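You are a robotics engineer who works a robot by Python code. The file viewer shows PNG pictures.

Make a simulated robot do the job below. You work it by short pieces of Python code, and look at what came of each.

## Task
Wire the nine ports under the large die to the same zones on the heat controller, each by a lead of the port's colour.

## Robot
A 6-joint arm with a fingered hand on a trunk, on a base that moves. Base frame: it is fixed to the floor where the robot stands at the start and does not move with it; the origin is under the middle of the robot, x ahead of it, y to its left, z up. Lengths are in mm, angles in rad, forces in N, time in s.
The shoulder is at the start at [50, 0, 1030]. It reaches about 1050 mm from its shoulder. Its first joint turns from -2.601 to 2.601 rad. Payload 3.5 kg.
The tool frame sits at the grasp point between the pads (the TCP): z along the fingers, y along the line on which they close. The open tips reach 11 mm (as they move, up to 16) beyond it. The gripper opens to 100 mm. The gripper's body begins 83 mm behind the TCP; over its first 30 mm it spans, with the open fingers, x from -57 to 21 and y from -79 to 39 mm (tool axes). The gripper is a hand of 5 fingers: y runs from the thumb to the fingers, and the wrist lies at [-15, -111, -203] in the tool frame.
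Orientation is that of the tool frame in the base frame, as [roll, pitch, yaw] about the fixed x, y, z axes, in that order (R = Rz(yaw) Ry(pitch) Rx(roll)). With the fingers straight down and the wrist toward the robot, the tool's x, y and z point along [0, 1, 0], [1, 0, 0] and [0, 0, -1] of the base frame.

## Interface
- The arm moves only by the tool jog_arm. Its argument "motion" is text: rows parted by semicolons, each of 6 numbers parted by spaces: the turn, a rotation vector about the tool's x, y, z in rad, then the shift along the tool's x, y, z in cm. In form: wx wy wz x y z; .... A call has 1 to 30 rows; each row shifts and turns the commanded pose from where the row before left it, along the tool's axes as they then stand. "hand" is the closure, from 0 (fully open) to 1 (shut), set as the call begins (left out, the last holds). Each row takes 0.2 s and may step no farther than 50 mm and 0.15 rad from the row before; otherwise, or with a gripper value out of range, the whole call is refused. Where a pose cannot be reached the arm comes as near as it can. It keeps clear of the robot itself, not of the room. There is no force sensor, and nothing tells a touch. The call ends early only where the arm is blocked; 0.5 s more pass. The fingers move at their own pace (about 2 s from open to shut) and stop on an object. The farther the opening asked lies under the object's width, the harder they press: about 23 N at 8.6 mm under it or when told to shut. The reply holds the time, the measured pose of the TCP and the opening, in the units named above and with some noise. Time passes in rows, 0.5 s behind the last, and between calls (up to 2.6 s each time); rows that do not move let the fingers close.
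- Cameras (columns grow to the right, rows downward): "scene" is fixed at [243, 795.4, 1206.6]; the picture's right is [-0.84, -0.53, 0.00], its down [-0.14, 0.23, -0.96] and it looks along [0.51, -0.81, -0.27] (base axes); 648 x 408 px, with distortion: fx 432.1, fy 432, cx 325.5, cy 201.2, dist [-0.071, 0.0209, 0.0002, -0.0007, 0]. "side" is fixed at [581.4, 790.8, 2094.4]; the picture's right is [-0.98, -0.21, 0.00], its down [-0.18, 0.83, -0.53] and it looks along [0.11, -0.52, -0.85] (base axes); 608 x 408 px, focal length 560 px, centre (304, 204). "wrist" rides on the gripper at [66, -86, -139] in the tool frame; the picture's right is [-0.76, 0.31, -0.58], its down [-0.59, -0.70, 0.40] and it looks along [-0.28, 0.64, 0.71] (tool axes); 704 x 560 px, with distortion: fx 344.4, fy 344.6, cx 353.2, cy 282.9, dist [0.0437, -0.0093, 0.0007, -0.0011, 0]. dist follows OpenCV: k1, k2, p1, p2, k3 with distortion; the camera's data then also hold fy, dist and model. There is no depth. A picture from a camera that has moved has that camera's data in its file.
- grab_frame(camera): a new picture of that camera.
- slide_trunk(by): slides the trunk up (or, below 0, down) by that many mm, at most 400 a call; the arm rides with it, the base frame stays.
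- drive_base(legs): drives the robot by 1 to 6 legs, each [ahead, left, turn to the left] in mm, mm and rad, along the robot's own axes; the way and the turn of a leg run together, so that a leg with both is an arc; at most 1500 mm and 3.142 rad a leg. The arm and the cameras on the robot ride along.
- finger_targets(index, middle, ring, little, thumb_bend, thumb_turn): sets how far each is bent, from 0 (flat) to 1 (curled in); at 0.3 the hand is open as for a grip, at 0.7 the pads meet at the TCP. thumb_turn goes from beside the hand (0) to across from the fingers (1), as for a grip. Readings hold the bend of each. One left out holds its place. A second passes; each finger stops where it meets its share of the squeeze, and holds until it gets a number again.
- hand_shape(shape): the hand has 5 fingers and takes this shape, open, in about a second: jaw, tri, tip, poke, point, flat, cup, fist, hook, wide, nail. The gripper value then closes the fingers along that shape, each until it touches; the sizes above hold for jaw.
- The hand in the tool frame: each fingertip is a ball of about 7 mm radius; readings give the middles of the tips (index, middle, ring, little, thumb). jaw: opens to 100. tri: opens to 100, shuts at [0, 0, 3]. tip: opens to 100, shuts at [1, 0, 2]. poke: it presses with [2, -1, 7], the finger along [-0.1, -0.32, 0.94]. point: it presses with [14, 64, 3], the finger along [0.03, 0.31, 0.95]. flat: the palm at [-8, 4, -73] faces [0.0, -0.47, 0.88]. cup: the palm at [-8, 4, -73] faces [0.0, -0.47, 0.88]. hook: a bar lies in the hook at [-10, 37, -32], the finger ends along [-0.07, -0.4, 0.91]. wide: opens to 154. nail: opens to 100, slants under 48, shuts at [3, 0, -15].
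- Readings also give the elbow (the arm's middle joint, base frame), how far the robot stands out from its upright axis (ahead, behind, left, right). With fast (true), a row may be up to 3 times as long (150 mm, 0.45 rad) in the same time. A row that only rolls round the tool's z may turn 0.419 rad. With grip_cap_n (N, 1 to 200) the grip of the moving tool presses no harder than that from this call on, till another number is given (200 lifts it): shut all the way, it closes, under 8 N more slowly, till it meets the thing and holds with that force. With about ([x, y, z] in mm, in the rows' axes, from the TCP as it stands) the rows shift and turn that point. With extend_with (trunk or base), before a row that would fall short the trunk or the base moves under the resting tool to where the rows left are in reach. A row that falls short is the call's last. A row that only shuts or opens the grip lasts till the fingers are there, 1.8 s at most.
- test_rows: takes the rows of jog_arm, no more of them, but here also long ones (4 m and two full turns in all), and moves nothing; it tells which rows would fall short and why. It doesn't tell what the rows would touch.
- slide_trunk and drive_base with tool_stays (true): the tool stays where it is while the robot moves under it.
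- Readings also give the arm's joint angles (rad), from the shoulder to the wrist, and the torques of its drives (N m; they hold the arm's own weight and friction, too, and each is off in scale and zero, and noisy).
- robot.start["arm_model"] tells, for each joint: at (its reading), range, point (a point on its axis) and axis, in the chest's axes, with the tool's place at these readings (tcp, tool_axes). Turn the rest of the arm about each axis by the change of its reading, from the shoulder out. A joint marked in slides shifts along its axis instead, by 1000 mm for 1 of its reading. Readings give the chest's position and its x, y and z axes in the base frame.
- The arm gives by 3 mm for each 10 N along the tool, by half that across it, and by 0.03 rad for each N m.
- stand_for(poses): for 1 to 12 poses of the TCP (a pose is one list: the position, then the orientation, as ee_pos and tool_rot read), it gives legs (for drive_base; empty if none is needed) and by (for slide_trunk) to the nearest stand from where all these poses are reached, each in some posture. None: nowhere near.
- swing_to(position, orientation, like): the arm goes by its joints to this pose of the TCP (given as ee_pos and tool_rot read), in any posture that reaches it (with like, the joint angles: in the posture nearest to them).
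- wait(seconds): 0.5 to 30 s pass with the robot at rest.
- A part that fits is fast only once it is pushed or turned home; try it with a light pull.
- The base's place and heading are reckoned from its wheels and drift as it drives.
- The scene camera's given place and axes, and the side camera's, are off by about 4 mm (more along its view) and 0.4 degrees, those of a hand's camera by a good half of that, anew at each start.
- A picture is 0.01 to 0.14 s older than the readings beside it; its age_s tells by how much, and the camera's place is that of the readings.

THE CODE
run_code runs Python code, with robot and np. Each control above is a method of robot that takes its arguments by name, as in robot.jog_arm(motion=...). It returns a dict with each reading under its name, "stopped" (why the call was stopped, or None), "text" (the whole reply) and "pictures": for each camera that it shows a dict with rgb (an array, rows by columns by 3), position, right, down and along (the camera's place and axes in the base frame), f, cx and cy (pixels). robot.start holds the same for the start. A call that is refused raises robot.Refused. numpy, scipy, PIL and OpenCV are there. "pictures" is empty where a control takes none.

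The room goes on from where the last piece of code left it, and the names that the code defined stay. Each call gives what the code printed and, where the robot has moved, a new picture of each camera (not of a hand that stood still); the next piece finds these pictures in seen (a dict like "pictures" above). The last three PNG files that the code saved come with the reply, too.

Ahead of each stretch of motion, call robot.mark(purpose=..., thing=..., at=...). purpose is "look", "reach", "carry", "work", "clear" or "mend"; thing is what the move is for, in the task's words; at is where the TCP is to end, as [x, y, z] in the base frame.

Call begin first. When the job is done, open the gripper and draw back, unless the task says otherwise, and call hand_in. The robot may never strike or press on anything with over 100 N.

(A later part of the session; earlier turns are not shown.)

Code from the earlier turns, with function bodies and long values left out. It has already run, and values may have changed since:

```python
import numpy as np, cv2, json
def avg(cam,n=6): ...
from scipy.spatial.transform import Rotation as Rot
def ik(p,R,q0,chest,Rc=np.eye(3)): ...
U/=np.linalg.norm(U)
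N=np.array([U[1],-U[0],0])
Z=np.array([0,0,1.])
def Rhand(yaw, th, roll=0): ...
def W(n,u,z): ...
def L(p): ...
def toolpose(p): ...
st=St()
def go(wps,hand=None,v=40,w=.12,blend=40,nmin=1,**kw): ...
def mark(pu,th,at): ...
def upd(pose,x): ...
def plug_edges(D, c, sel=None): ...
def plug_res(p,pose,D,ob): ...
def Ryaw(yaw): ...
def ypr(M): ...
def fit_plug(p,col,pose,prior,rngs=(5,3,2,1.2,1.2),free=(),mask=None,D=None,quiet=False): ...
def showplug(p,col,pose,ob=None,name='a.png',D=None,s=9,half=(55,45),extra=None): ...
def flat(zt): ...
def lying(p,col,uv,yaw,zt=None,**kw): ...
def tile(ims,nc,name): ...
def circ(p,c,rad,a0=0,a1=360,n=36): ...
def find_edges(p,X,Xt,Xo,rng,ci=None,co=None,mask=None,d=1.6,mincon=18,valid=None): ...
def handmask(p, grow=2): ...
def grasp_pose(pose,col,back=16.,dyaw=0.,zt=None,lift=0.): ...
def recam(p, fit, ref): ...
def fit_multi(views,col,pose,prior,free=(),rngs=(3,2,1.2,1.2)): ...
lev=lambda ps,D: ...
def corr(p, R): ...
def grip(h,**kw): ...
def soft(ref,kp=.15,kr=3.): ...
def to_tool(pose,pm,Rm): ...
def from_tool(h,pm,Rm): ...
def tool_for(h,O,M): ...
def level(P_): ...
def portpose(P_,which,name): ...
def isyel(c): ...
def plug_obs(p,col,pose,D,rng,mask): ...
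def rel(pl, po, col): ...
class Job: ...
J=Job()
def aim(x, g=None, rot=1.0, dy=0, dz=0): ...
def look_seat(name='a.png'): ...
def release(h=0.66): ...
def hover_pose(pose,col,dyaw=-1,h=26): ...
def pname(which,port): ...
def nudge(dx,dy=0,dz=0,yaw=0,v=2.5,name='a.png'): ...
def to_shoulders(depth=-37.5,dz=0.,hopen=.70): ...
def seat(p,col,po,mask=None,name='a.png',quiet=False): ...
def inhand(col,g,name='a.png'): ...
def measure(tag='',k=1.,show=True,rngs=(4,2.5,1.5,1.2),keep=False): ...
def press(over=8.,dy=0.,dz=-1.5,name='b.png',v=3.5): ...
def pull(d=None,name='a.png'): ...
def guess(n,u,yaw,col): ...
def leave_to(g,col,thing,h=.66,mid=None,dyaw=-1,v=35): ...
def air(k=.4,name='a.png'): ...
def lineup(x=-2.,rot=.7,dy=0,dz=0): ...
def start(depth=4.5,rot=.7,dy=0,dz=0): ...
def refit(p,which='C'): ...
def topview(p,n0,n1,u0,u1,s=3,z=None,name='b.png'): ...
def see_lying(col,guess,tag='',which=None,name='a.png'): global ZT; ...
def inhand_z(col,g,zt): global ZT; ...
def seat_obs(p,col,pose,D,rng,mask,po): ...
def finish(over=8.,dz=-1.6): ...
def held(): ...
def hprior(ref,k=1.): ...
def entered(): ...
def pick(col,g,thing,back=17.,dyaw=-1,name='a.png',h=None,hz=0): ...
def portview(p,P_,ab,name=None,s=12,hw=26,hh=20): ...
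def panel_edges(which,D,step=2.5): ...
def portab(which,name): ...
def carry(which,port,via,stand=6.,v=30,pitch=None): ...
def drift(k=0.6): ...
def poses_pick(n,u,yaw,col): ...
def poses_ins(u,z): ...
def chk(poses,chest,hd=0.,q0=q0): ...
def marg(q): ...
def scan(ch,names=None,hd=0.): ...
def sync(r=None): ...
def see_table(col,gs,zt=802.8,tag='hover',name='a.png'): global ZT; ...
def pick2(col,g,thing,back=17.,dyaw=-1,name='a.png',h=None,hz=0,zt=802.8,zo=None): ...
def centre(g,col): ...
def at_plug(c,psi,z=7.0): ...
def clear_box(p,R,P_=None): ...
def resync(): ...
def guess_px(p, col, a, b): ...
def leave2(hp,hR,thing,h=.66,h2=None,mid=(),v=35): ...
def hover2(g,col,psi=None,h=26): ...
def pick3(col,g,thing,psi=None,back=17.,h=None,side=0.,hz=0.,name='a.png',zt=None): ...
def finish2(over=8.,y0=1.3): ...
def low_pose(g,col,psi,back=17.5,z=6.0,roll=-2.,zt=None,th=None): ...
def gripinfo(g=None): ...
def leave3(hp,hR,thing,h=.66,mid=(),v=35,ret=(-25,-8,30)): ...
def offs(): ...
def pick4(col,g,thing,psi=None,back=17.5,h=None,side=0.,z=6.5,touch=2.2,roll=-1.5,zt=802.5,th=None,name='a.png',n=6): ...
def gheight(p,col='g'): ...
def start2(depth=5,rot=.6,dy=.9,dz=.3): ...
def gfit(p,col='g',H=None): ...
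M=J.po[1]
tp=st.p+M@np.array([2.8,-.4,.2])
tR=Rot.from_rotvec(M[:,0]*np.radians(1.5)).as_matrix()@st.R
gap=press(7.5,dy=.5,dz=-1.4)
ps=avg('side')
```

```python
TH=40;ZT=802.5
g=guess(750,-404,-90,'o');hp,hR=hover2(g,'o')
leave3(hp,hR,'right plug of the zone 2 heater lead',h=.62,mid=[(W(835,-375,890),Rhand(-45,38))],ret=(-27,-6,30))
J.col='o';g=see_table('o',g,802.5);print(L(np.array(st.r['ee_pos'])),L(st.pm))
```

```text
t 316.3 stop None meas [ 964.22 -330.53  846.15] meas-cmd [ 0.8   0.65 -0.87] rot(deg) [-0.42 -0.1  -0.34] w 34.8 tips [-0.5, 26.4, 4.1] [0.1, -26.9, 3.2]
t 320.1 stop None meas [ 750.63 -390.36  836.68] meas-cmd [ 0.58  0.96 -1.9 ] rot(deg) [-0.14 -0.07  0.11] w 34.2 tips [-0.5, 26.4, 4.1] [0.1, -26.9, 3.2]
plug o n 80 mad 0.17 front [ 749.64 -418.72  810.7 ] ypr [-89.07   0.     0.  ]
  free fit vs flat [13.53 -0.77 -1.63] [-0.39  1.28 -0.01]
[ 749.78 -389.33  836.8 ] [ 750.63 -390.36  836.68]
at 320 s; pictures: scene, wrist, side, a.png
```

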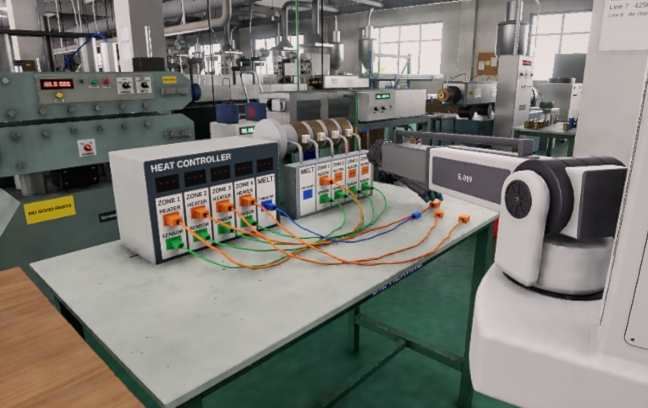

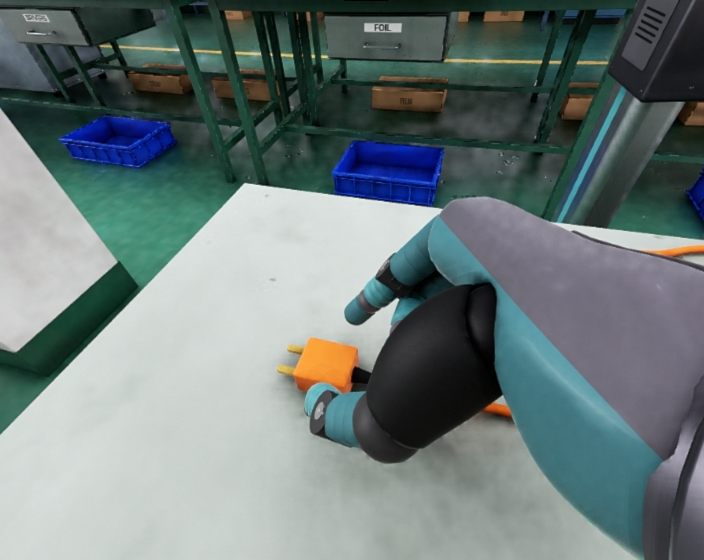

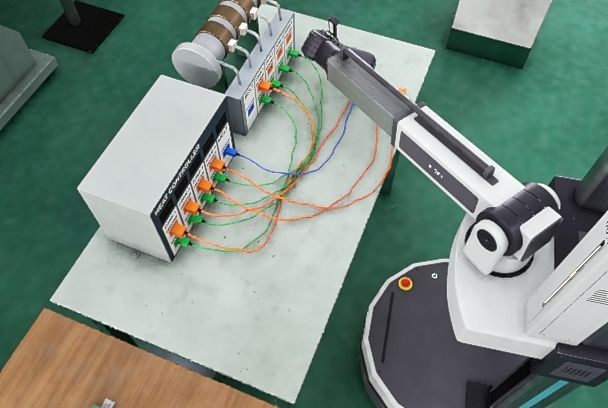

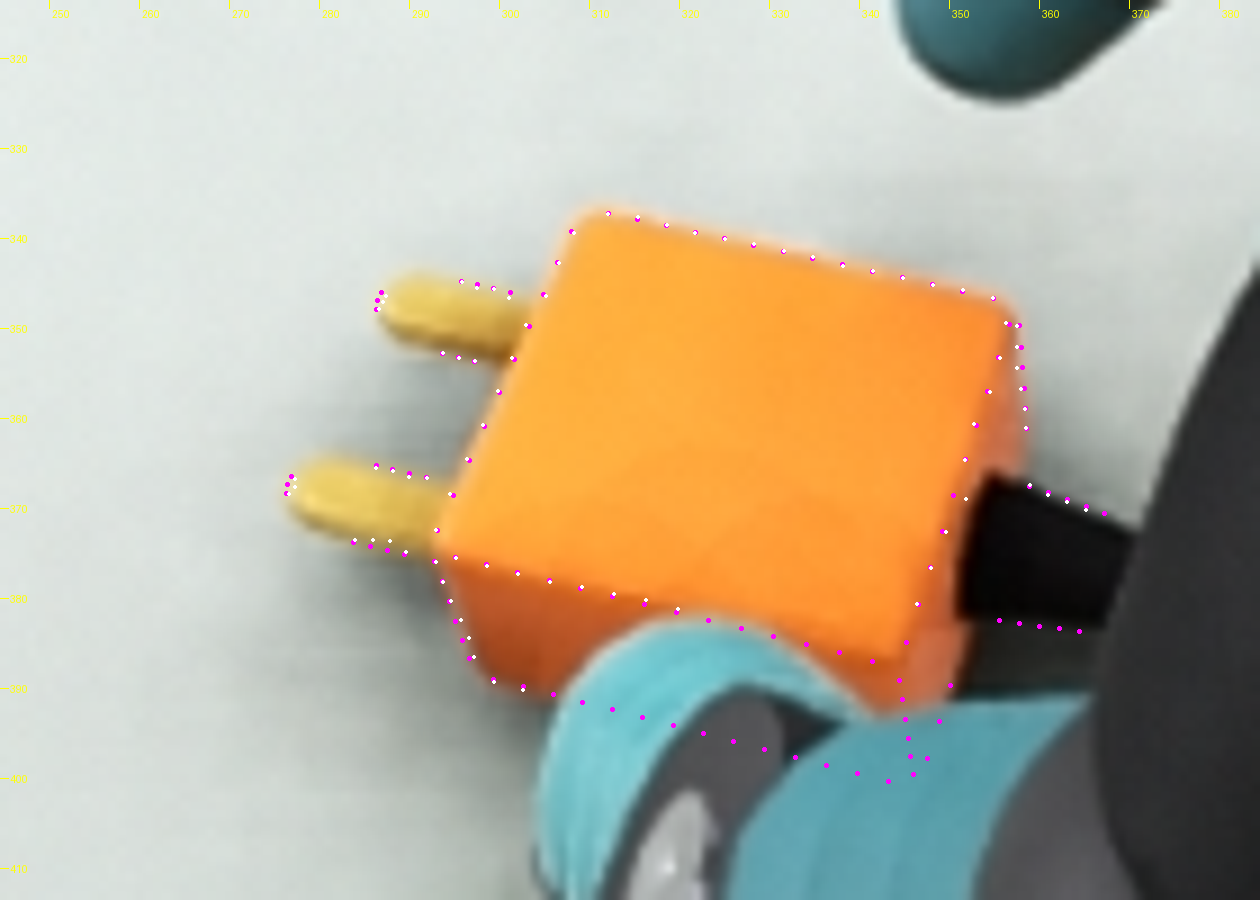

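```python
g1_=pick4('o',g,'right plug of the zone 2 heater lead',z=7.2,touch=0,back=17.5,roll=-1,n=5,name='b.png')
if held():
    J.H=to_tool(gfit(J.img,'o'),*toolpose(J.img))
    t,a=carry('D','H2',via=lambda tp,tR:[(st.p+45*Z+5*U,st.R),(W(790,-320,930),Rhand(-60,TH)),(W(865,-215,935),Rhand(-12,TH)),(tp-28*N+8*Z-3*U,tR)],stand=6.,v=32,pitch=2.5)
    print(st.r['joint torques'])
```

```text
{'cam': 123.7, 'wrist': 63.3, 'thumb': 163.5, 'base': 145.8, 'knuckle': 261.0}
t 321.3 stop None meas [ 750.03 -398.36  813.87] meas-cmd [0.63 0.48 2.26] rot(deg) [-0.21  0.07 -0.25] w 34.2 tips [-0.5, 26.4, 4.1] [0.1, -26.9, 3.2]
[0.26, 29.15, -1.46, -6.48, -0.91, -0.49, -0.13]
t 323.4 stop None meas [ 750.12 -398.27  813.65] meas-cmd [0.73 0.57 2.04] rot(deg) [-0.18  0.07 -0.24] w 20.2 tips [0.9, 14.9, 2.3] [0.6, -22.0, 2.2]
plug o n 82 mad 0.22 front [ 753.34 -417.65  810.7 ] ypr [-86.68   0.    -0.  ]
  free fit vs flat [13.05  0.29  0.42] [-0.41  0.72  0.28]
  tips in plug frame [array([-18.3, -17.1,   2.1]), array([-16.3,  19.7,   1.2])]
  tips in plug frame [array([-18.1, -17.6,   1.3]), array([-16.3,  19.2,   0.4])]
  tip distance 36.9
  centre in tool [ 1.09 -2.83  3.71] True
  tip distance 36.9
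t 327.3 stop None meas [ 942.86 -197.1   903.06] meas-cmd [-2.13 -1.82 -0.03] rot(deg) [ 0.15 -0.16 -0.06] w 22.1 tips [0.9, 15.7, 2.4] [1.6, -19.8, 3.1]
panel D n 736 mad 0.10 O [982.25 -52.16 845.05] rot [ 0.23 -0.13  0.29]
  tip [-7.45 -2.96  0.32] ypr [-1.75 -1.88 -1.23] | free [-7.03 -3.56 -0.67] [-1.49 -2.06 -1.88] | carried [-7.8  -1.34 -1.93] n 83
[-0.18, 26.28, -1.82, -2.1, -0.59, 0.29, -0.18]
at 327 s; pictures: scene, wrist, side, b.png, a.png
```

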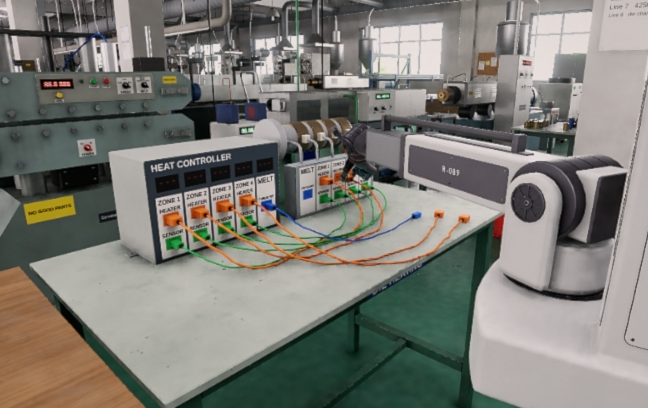

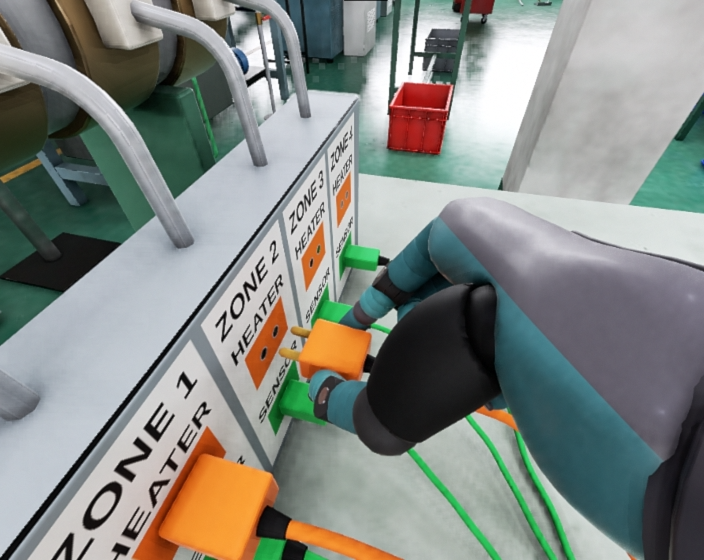

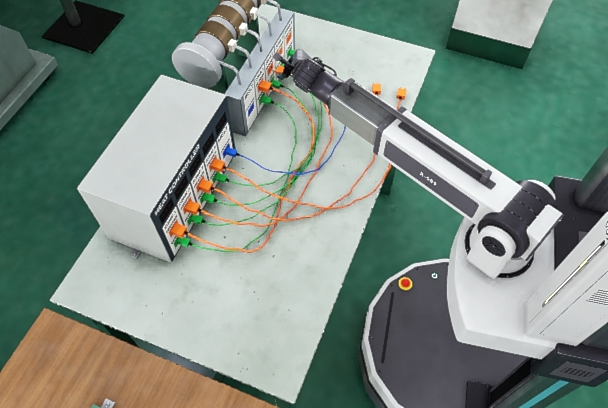

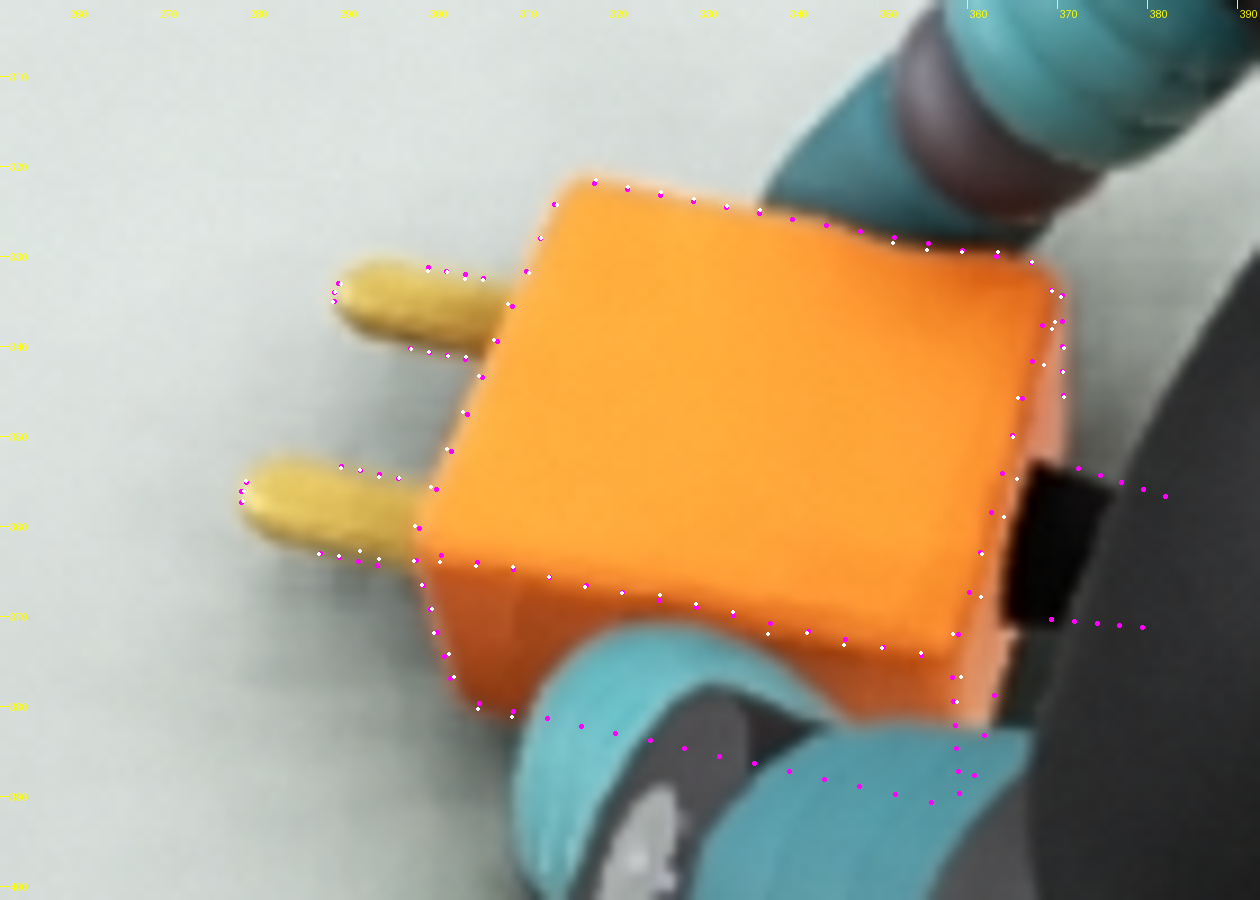

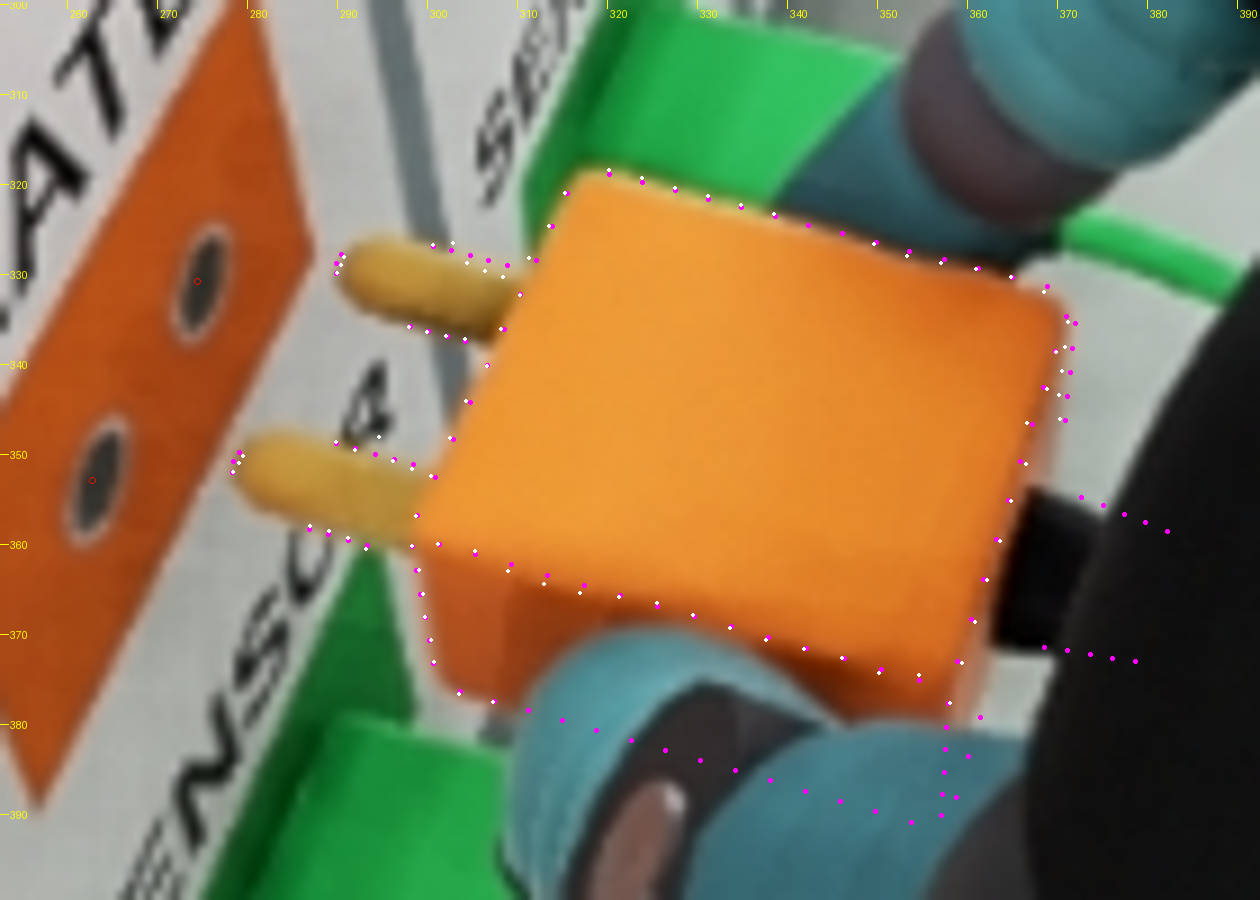

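```python
t,a=lineup(-2.0,rot=.7,dy=0,dz=.2);J.H=to_tool(J.g,*toolpose(J.img));print(st.r['joint torques'])
```

```text
t 328.2 stop None meas [ 948.03 -192.71  902.53] meas-cmd [-2.46  0.29 -1.18] rot(deg) [ 0.05 -0.24  0.08] w 25.4 tips [1.4, 14.8, 2.8] [1.6, -19.8, 3.1]
panel D n 713 mad 0.09 O [982.05 -50.23 844.26] rot [ 0.18 -0.17  0.21]
  tip [-1.71  0.82  1.16] ypr [ 0.64 -3.12 -0.35] | free [-1.68  0.77  1.07] [ 0.66 -3.18 -0.41] | carried [-2.01  0.26 -0.12] n 80
[-0.41, 28.03, -1.97, -2.4, -0.57, 0.25, -0.32]
at 328 s; pictures: scene, wrist, side, a.png
```

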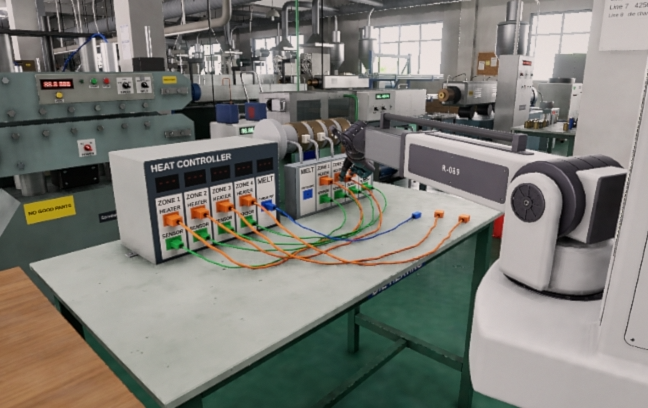

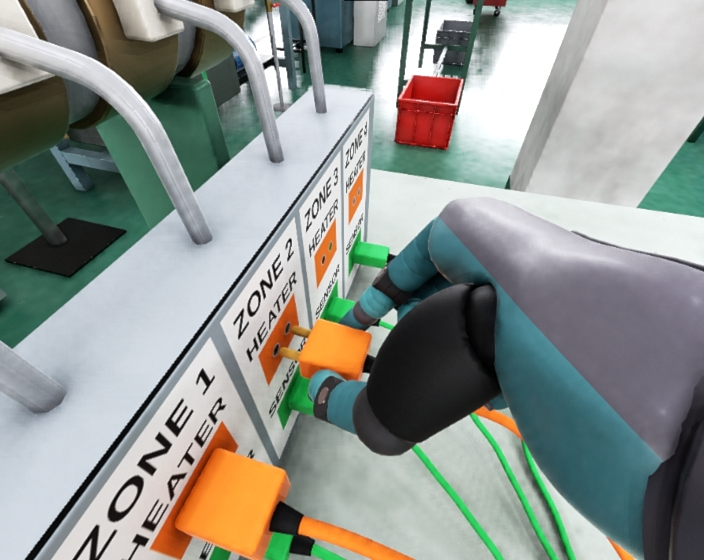

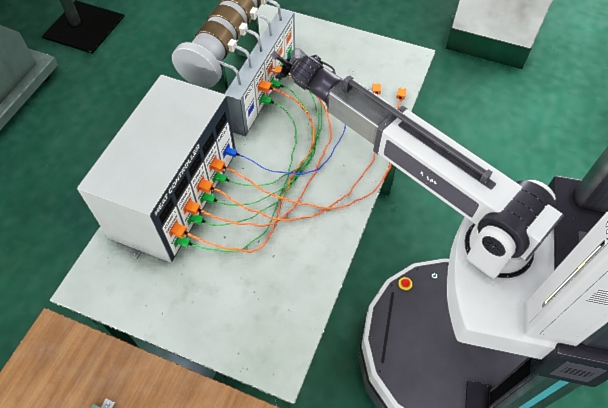

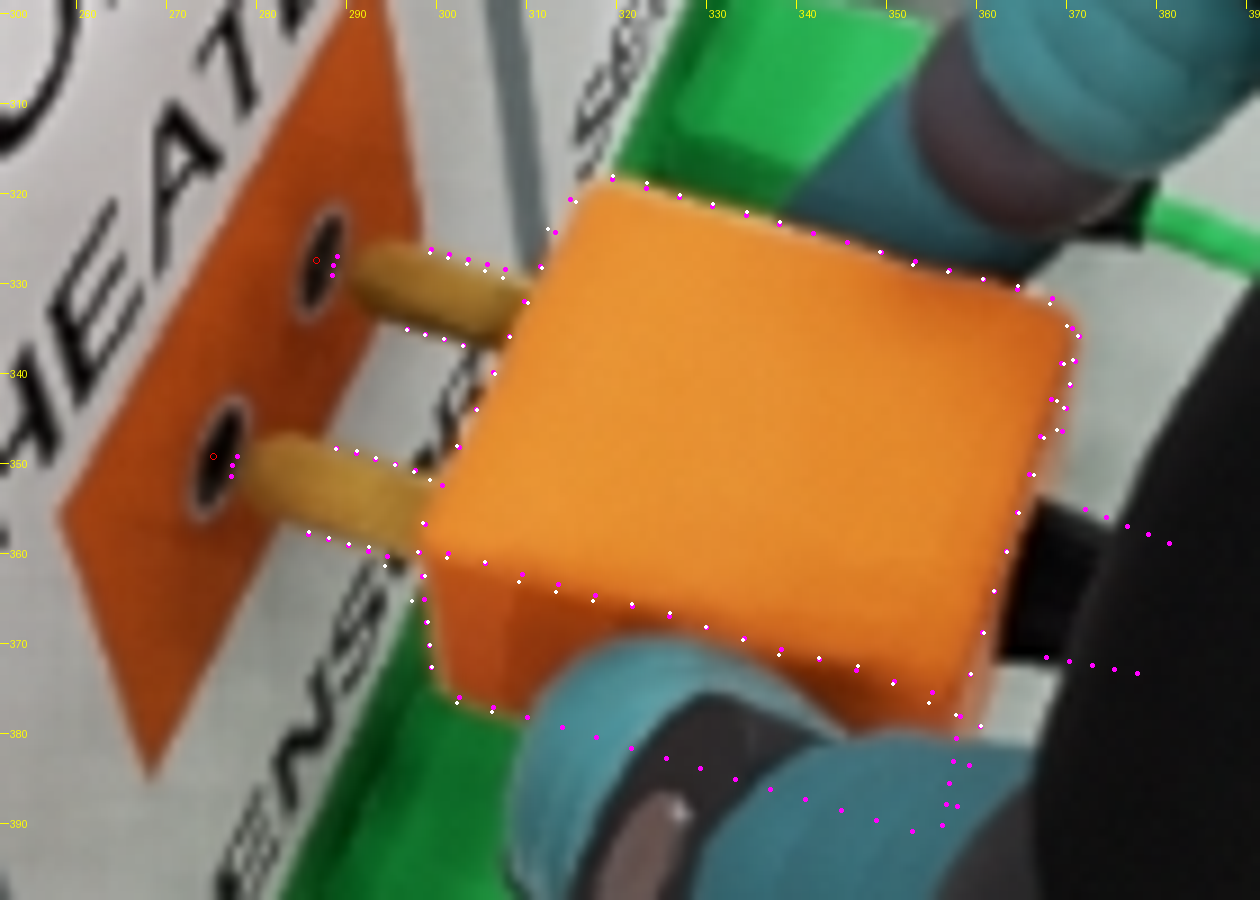

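```python
t,a=start2(5.3,rot=.8,dy=.8,dz=.3);print(entered())
```

```text
t 329.9 stop None meas [ 955.11 -193.98  904.69] meas-cmd [-2.37 -1.26  0.41] rot(deg) [0.13 0.09 0.12] w 25.4 tips [1.4, 15.9, 2.7] [-0.1, -20.1, 2.6]
[-1.09, 28.22, -1.56, 1.4, -0.35, 0.6, -0.17]
panel D n 691 mad 0.14 O [982.94 -51.59 844.03] rot [ 0.11 -0.05  0.3 ]
  tip [3.26 1.05 1.53] ypr [ 1.38 -0.43 -0.71] | free [3.34 0.67 0.84] [ 1.27 -0.05 -1.03] | carried [4.21 0.57 1.66] n 68
True
at 330 s; pictures: scene, wrist, side, a.png
```

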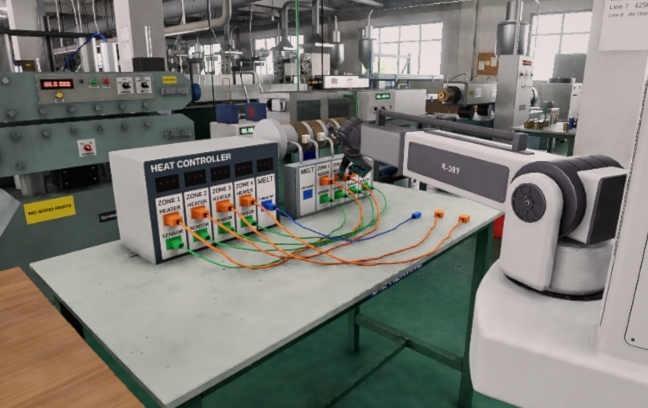

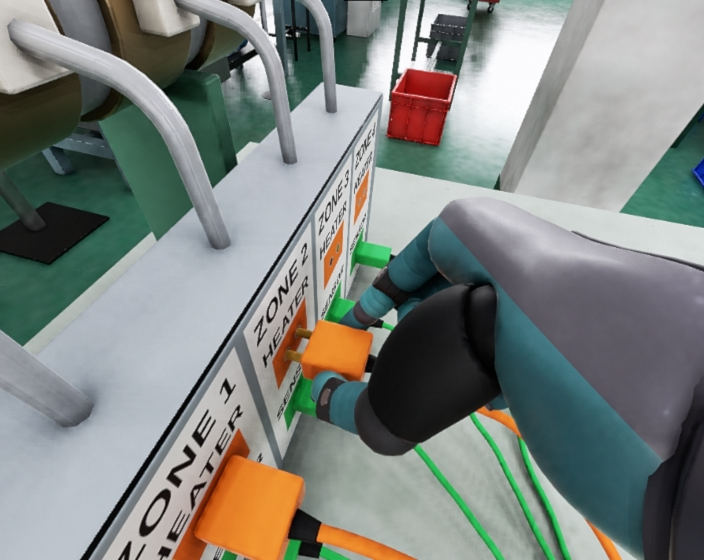

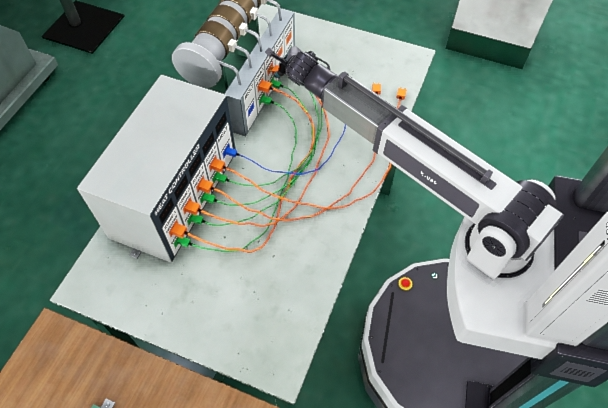

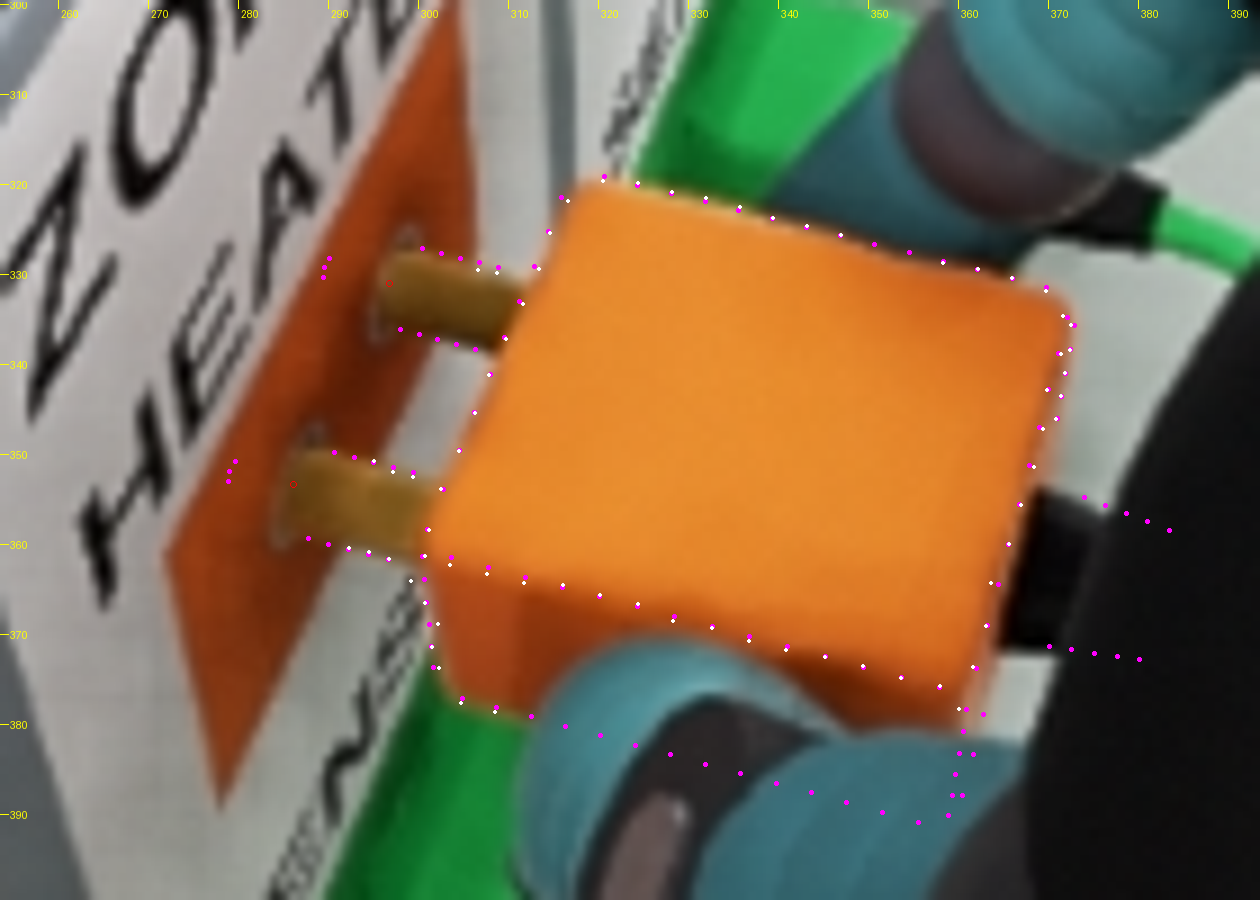

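```python
gap=press(8.,dy=2.3,dz=-.7)
if gap<0.4: pull(10.3)
ps=avg('side');topview(ps,540,1000,-480,140,s=2,z=802.8,name='c.png')
```

```text
t 331.9 stop None meas [ 967.72 -192.22  904.13] meas-cmd [-7.69 -1.9   0.53] rot(deg) [ 0.26  0.25 -0.21] w 18.5 tips [-0.2, 15.8, 3.4] [-2.3, -18.1, 1.0]
  seat gap -0.02 yz [0.04 0.  ] ypr [0.94 0.26 0.11] score 36
  hand depth -15.88 torques [-5.92, 31.1, -1.2, 17.74, 0.4, 2.61, 0.33]
t 333.0 stop None meas [ 964.8  -194.04  903.5 ] meas-cmd [-0.31 -2.52 -0.76] rot(deg) [0.06 0.06 0.18] w 18.0 tips [0.8, 15.7, 2.9] [0.1, -19.2, 1.8]
  seat gap -0.21 yz [ 0.13 -0.06] ypr [ 0.5  -0.9  -0.18] score 42
  hand depth -18.66 torques [-0.27, 28.75, -1.25, -4.54, -0.55, 0.23, -0.15]
at 333 s; pictures: scene, wrist, side, b.png, a.png, c.png
```

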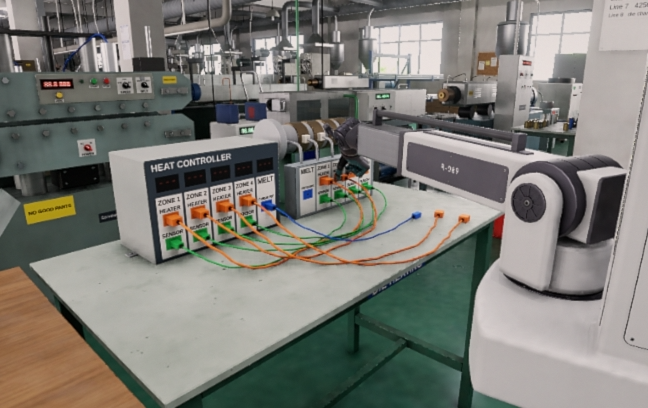

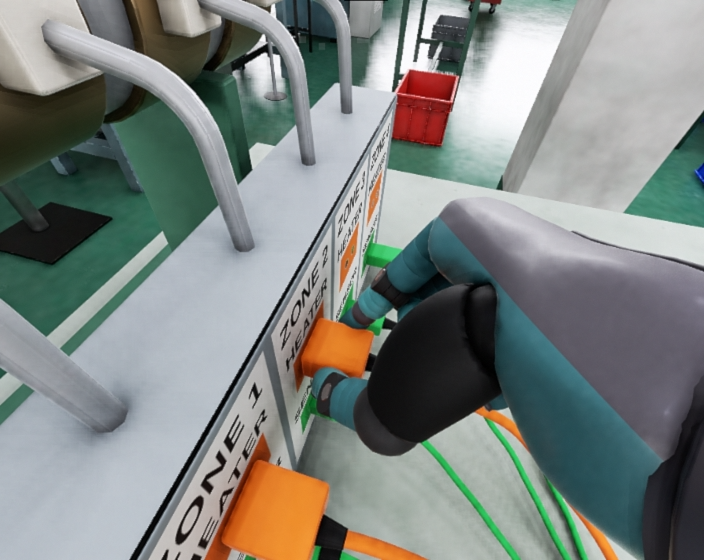

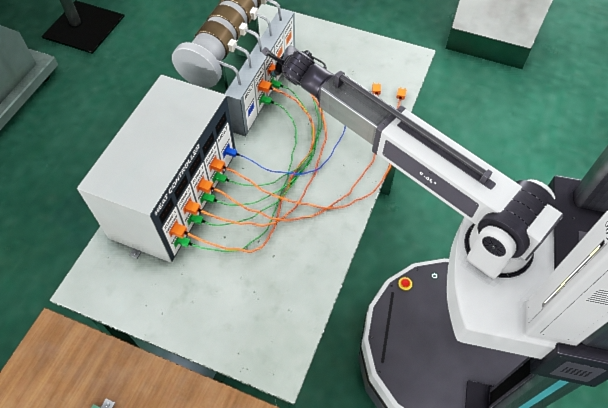

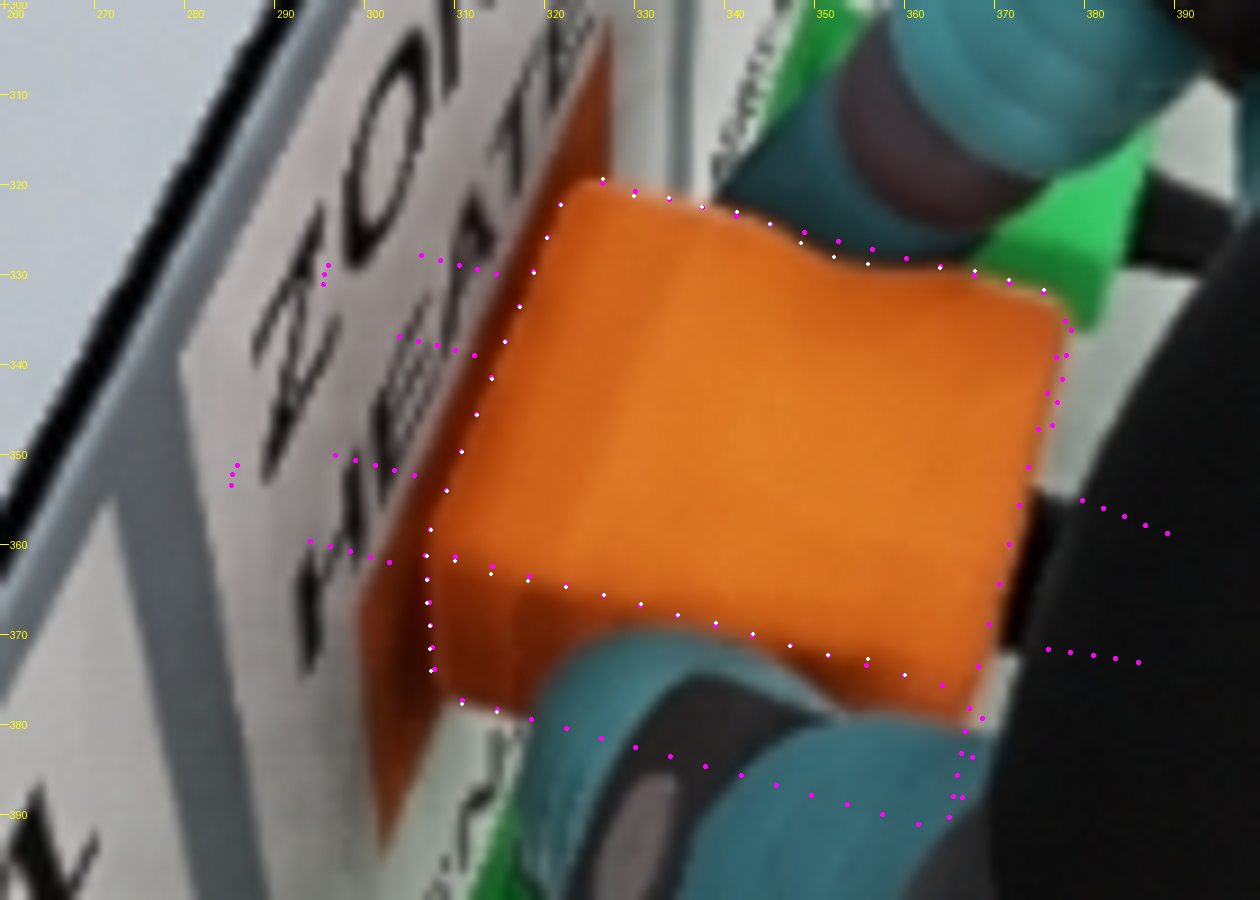

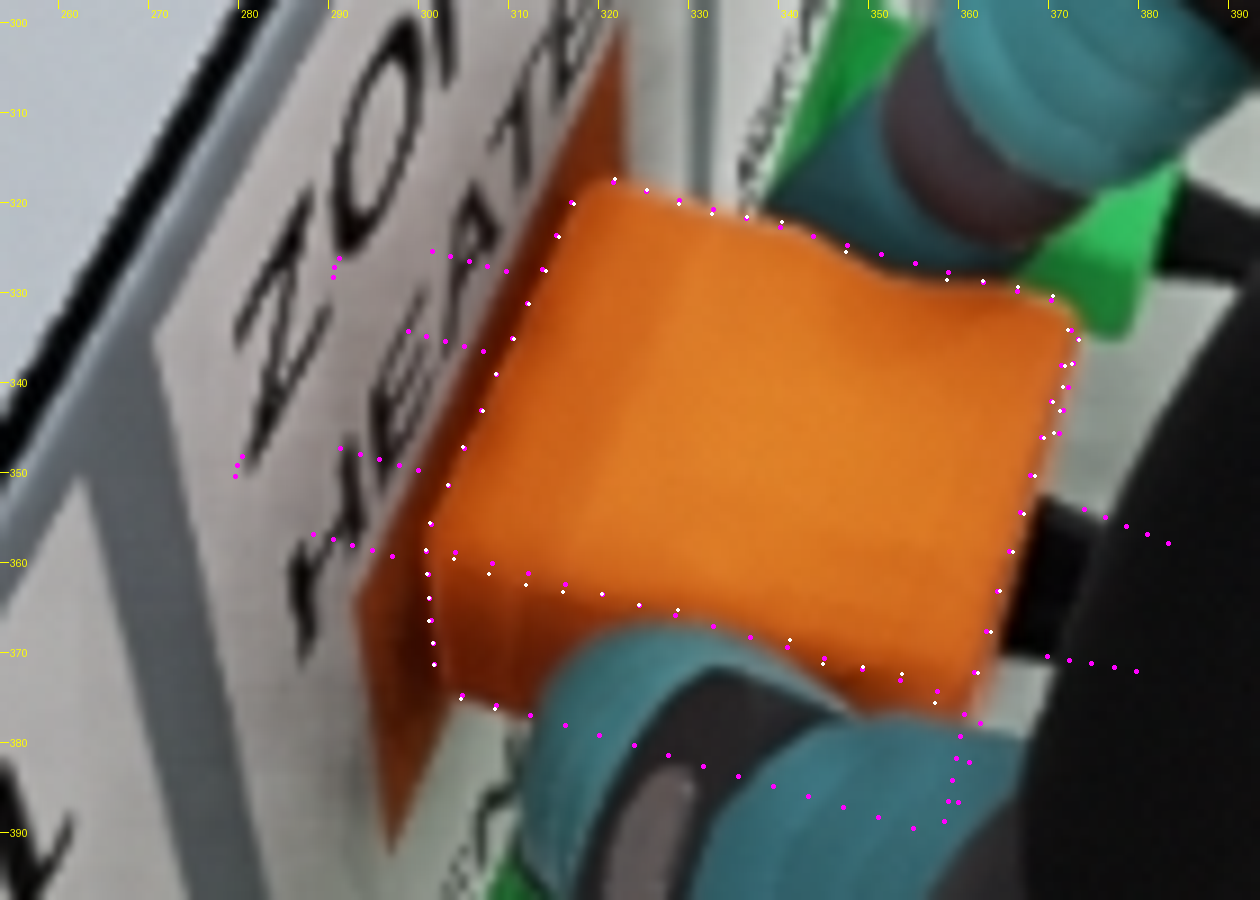

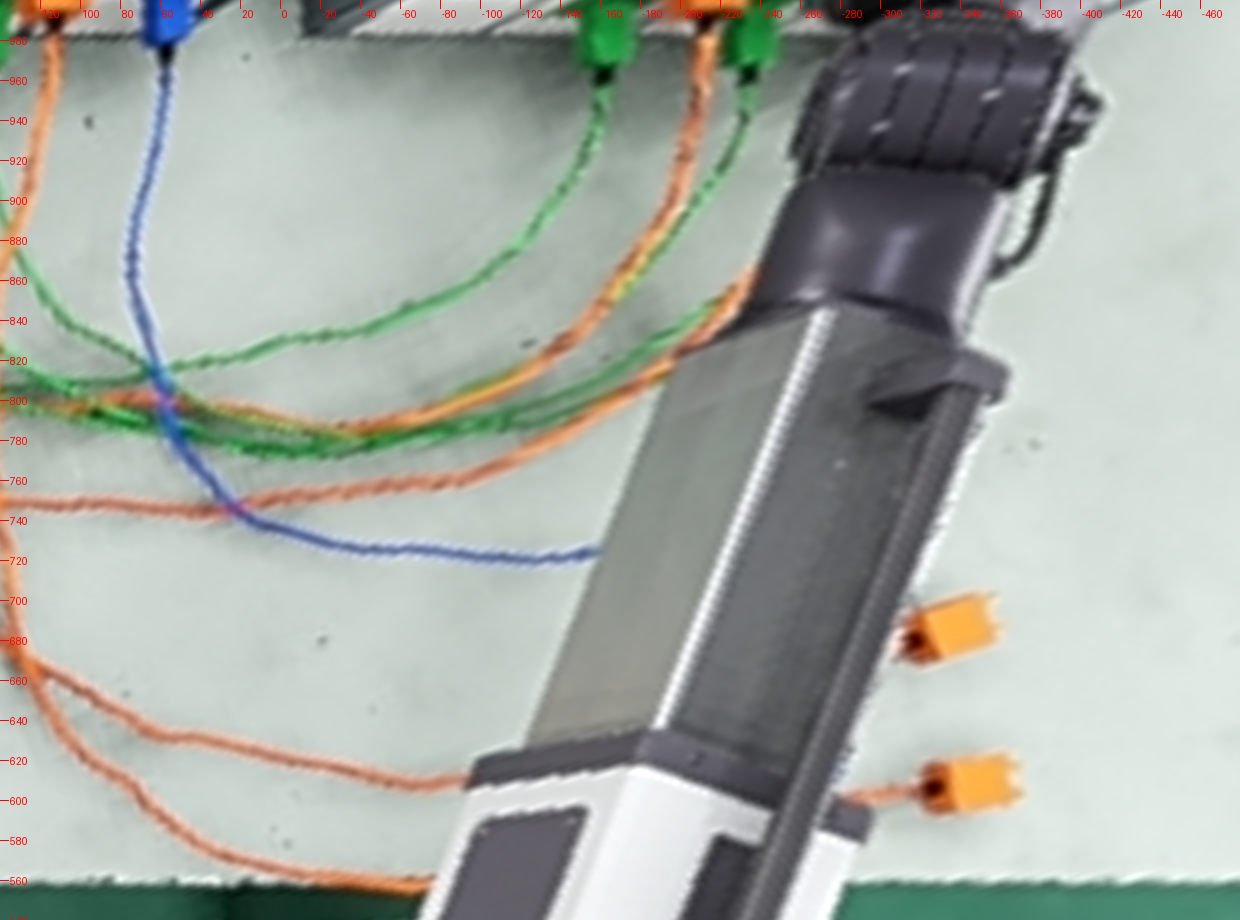

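```python
J.bias=(0,0);gap=pull(3.2,name='b.png')
if gap<0.4:
    ZT=802.5;g=guess(733,-262,-90,'b');hp,hR=hover2(g,'b',psi=-88)
    print(np.round(ik(hp,hR,[0.4,1.4,0,.2,-1,-1.6,2.7],np.array(st.r['chest position']))[0],2))
    leave3(hp,hR,'right plug of the melt pressure lead',h=.66,mid=[(W(815,-235,935),Rhand(-42,TH))],ret=(-27,-3,30))
    J.col='b';g=see_table('b',g,802.5);print(L(np.array(st.r['ee_pos'])),L(st.pm))
    topview(J.img,640,840,-380,-140,s=4,z=ZT,name='c.png')
```

```text
t 333.7 stop None meas [ 963.58 -192.71  903.46] meas-cmd [ 1.67 -1.17 -0.8 ] rot(deg) [ 0.04 -0.    0.35] w 17.9 tips [0.7, 15.2, 3.0] [2.5, -19.3, 2.0]
  seat gap 0.30 yz [ 0.19 -0.09] ypr [-1.62 -0.98 -0.1 ] score 44
  hand depth -20.53 torques [0.8, 27.23, -1.79, -9.8, -0.97, -0.64, -0.19]
[ 0.57  1.48  0.    0.17 -0.84 -1.85  2.87]
t 335.2 stop None meas [ 960.09 -193.05  904.28] meas-cmd [-1.82 -1.52  0.01] rot(deg) [0.13 0.11 0.2 ] w 36.2 tips [0.4, 23.9, 4.0] [-0.7, -26.0, 3.1]
t 338.8 stop None meas [ 732.18 -251.66  838.81] meas-cmd [-0.72 -2.3   0.23] rot(deg) [ 0.01 -0.19 -0.04] w 36.4 tips [0.4, 23.9, 4.0] [-0.1, -25.1, 3.1]
plug b n 61 mad 0.17 front [ 732.24 -277.9   809.9 ] ypr [-91.73  -0.    -0.  ]
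  free fit vs flat [12.28  1.06  2.24] [ 0.38 -0.96 -0.47]
[ 731.31 -250.81  838.  ] [ 732.18 -251.66  838.81]
at 339 s; pictures: scene, wrist, side, b.png, a.png, c.png
```

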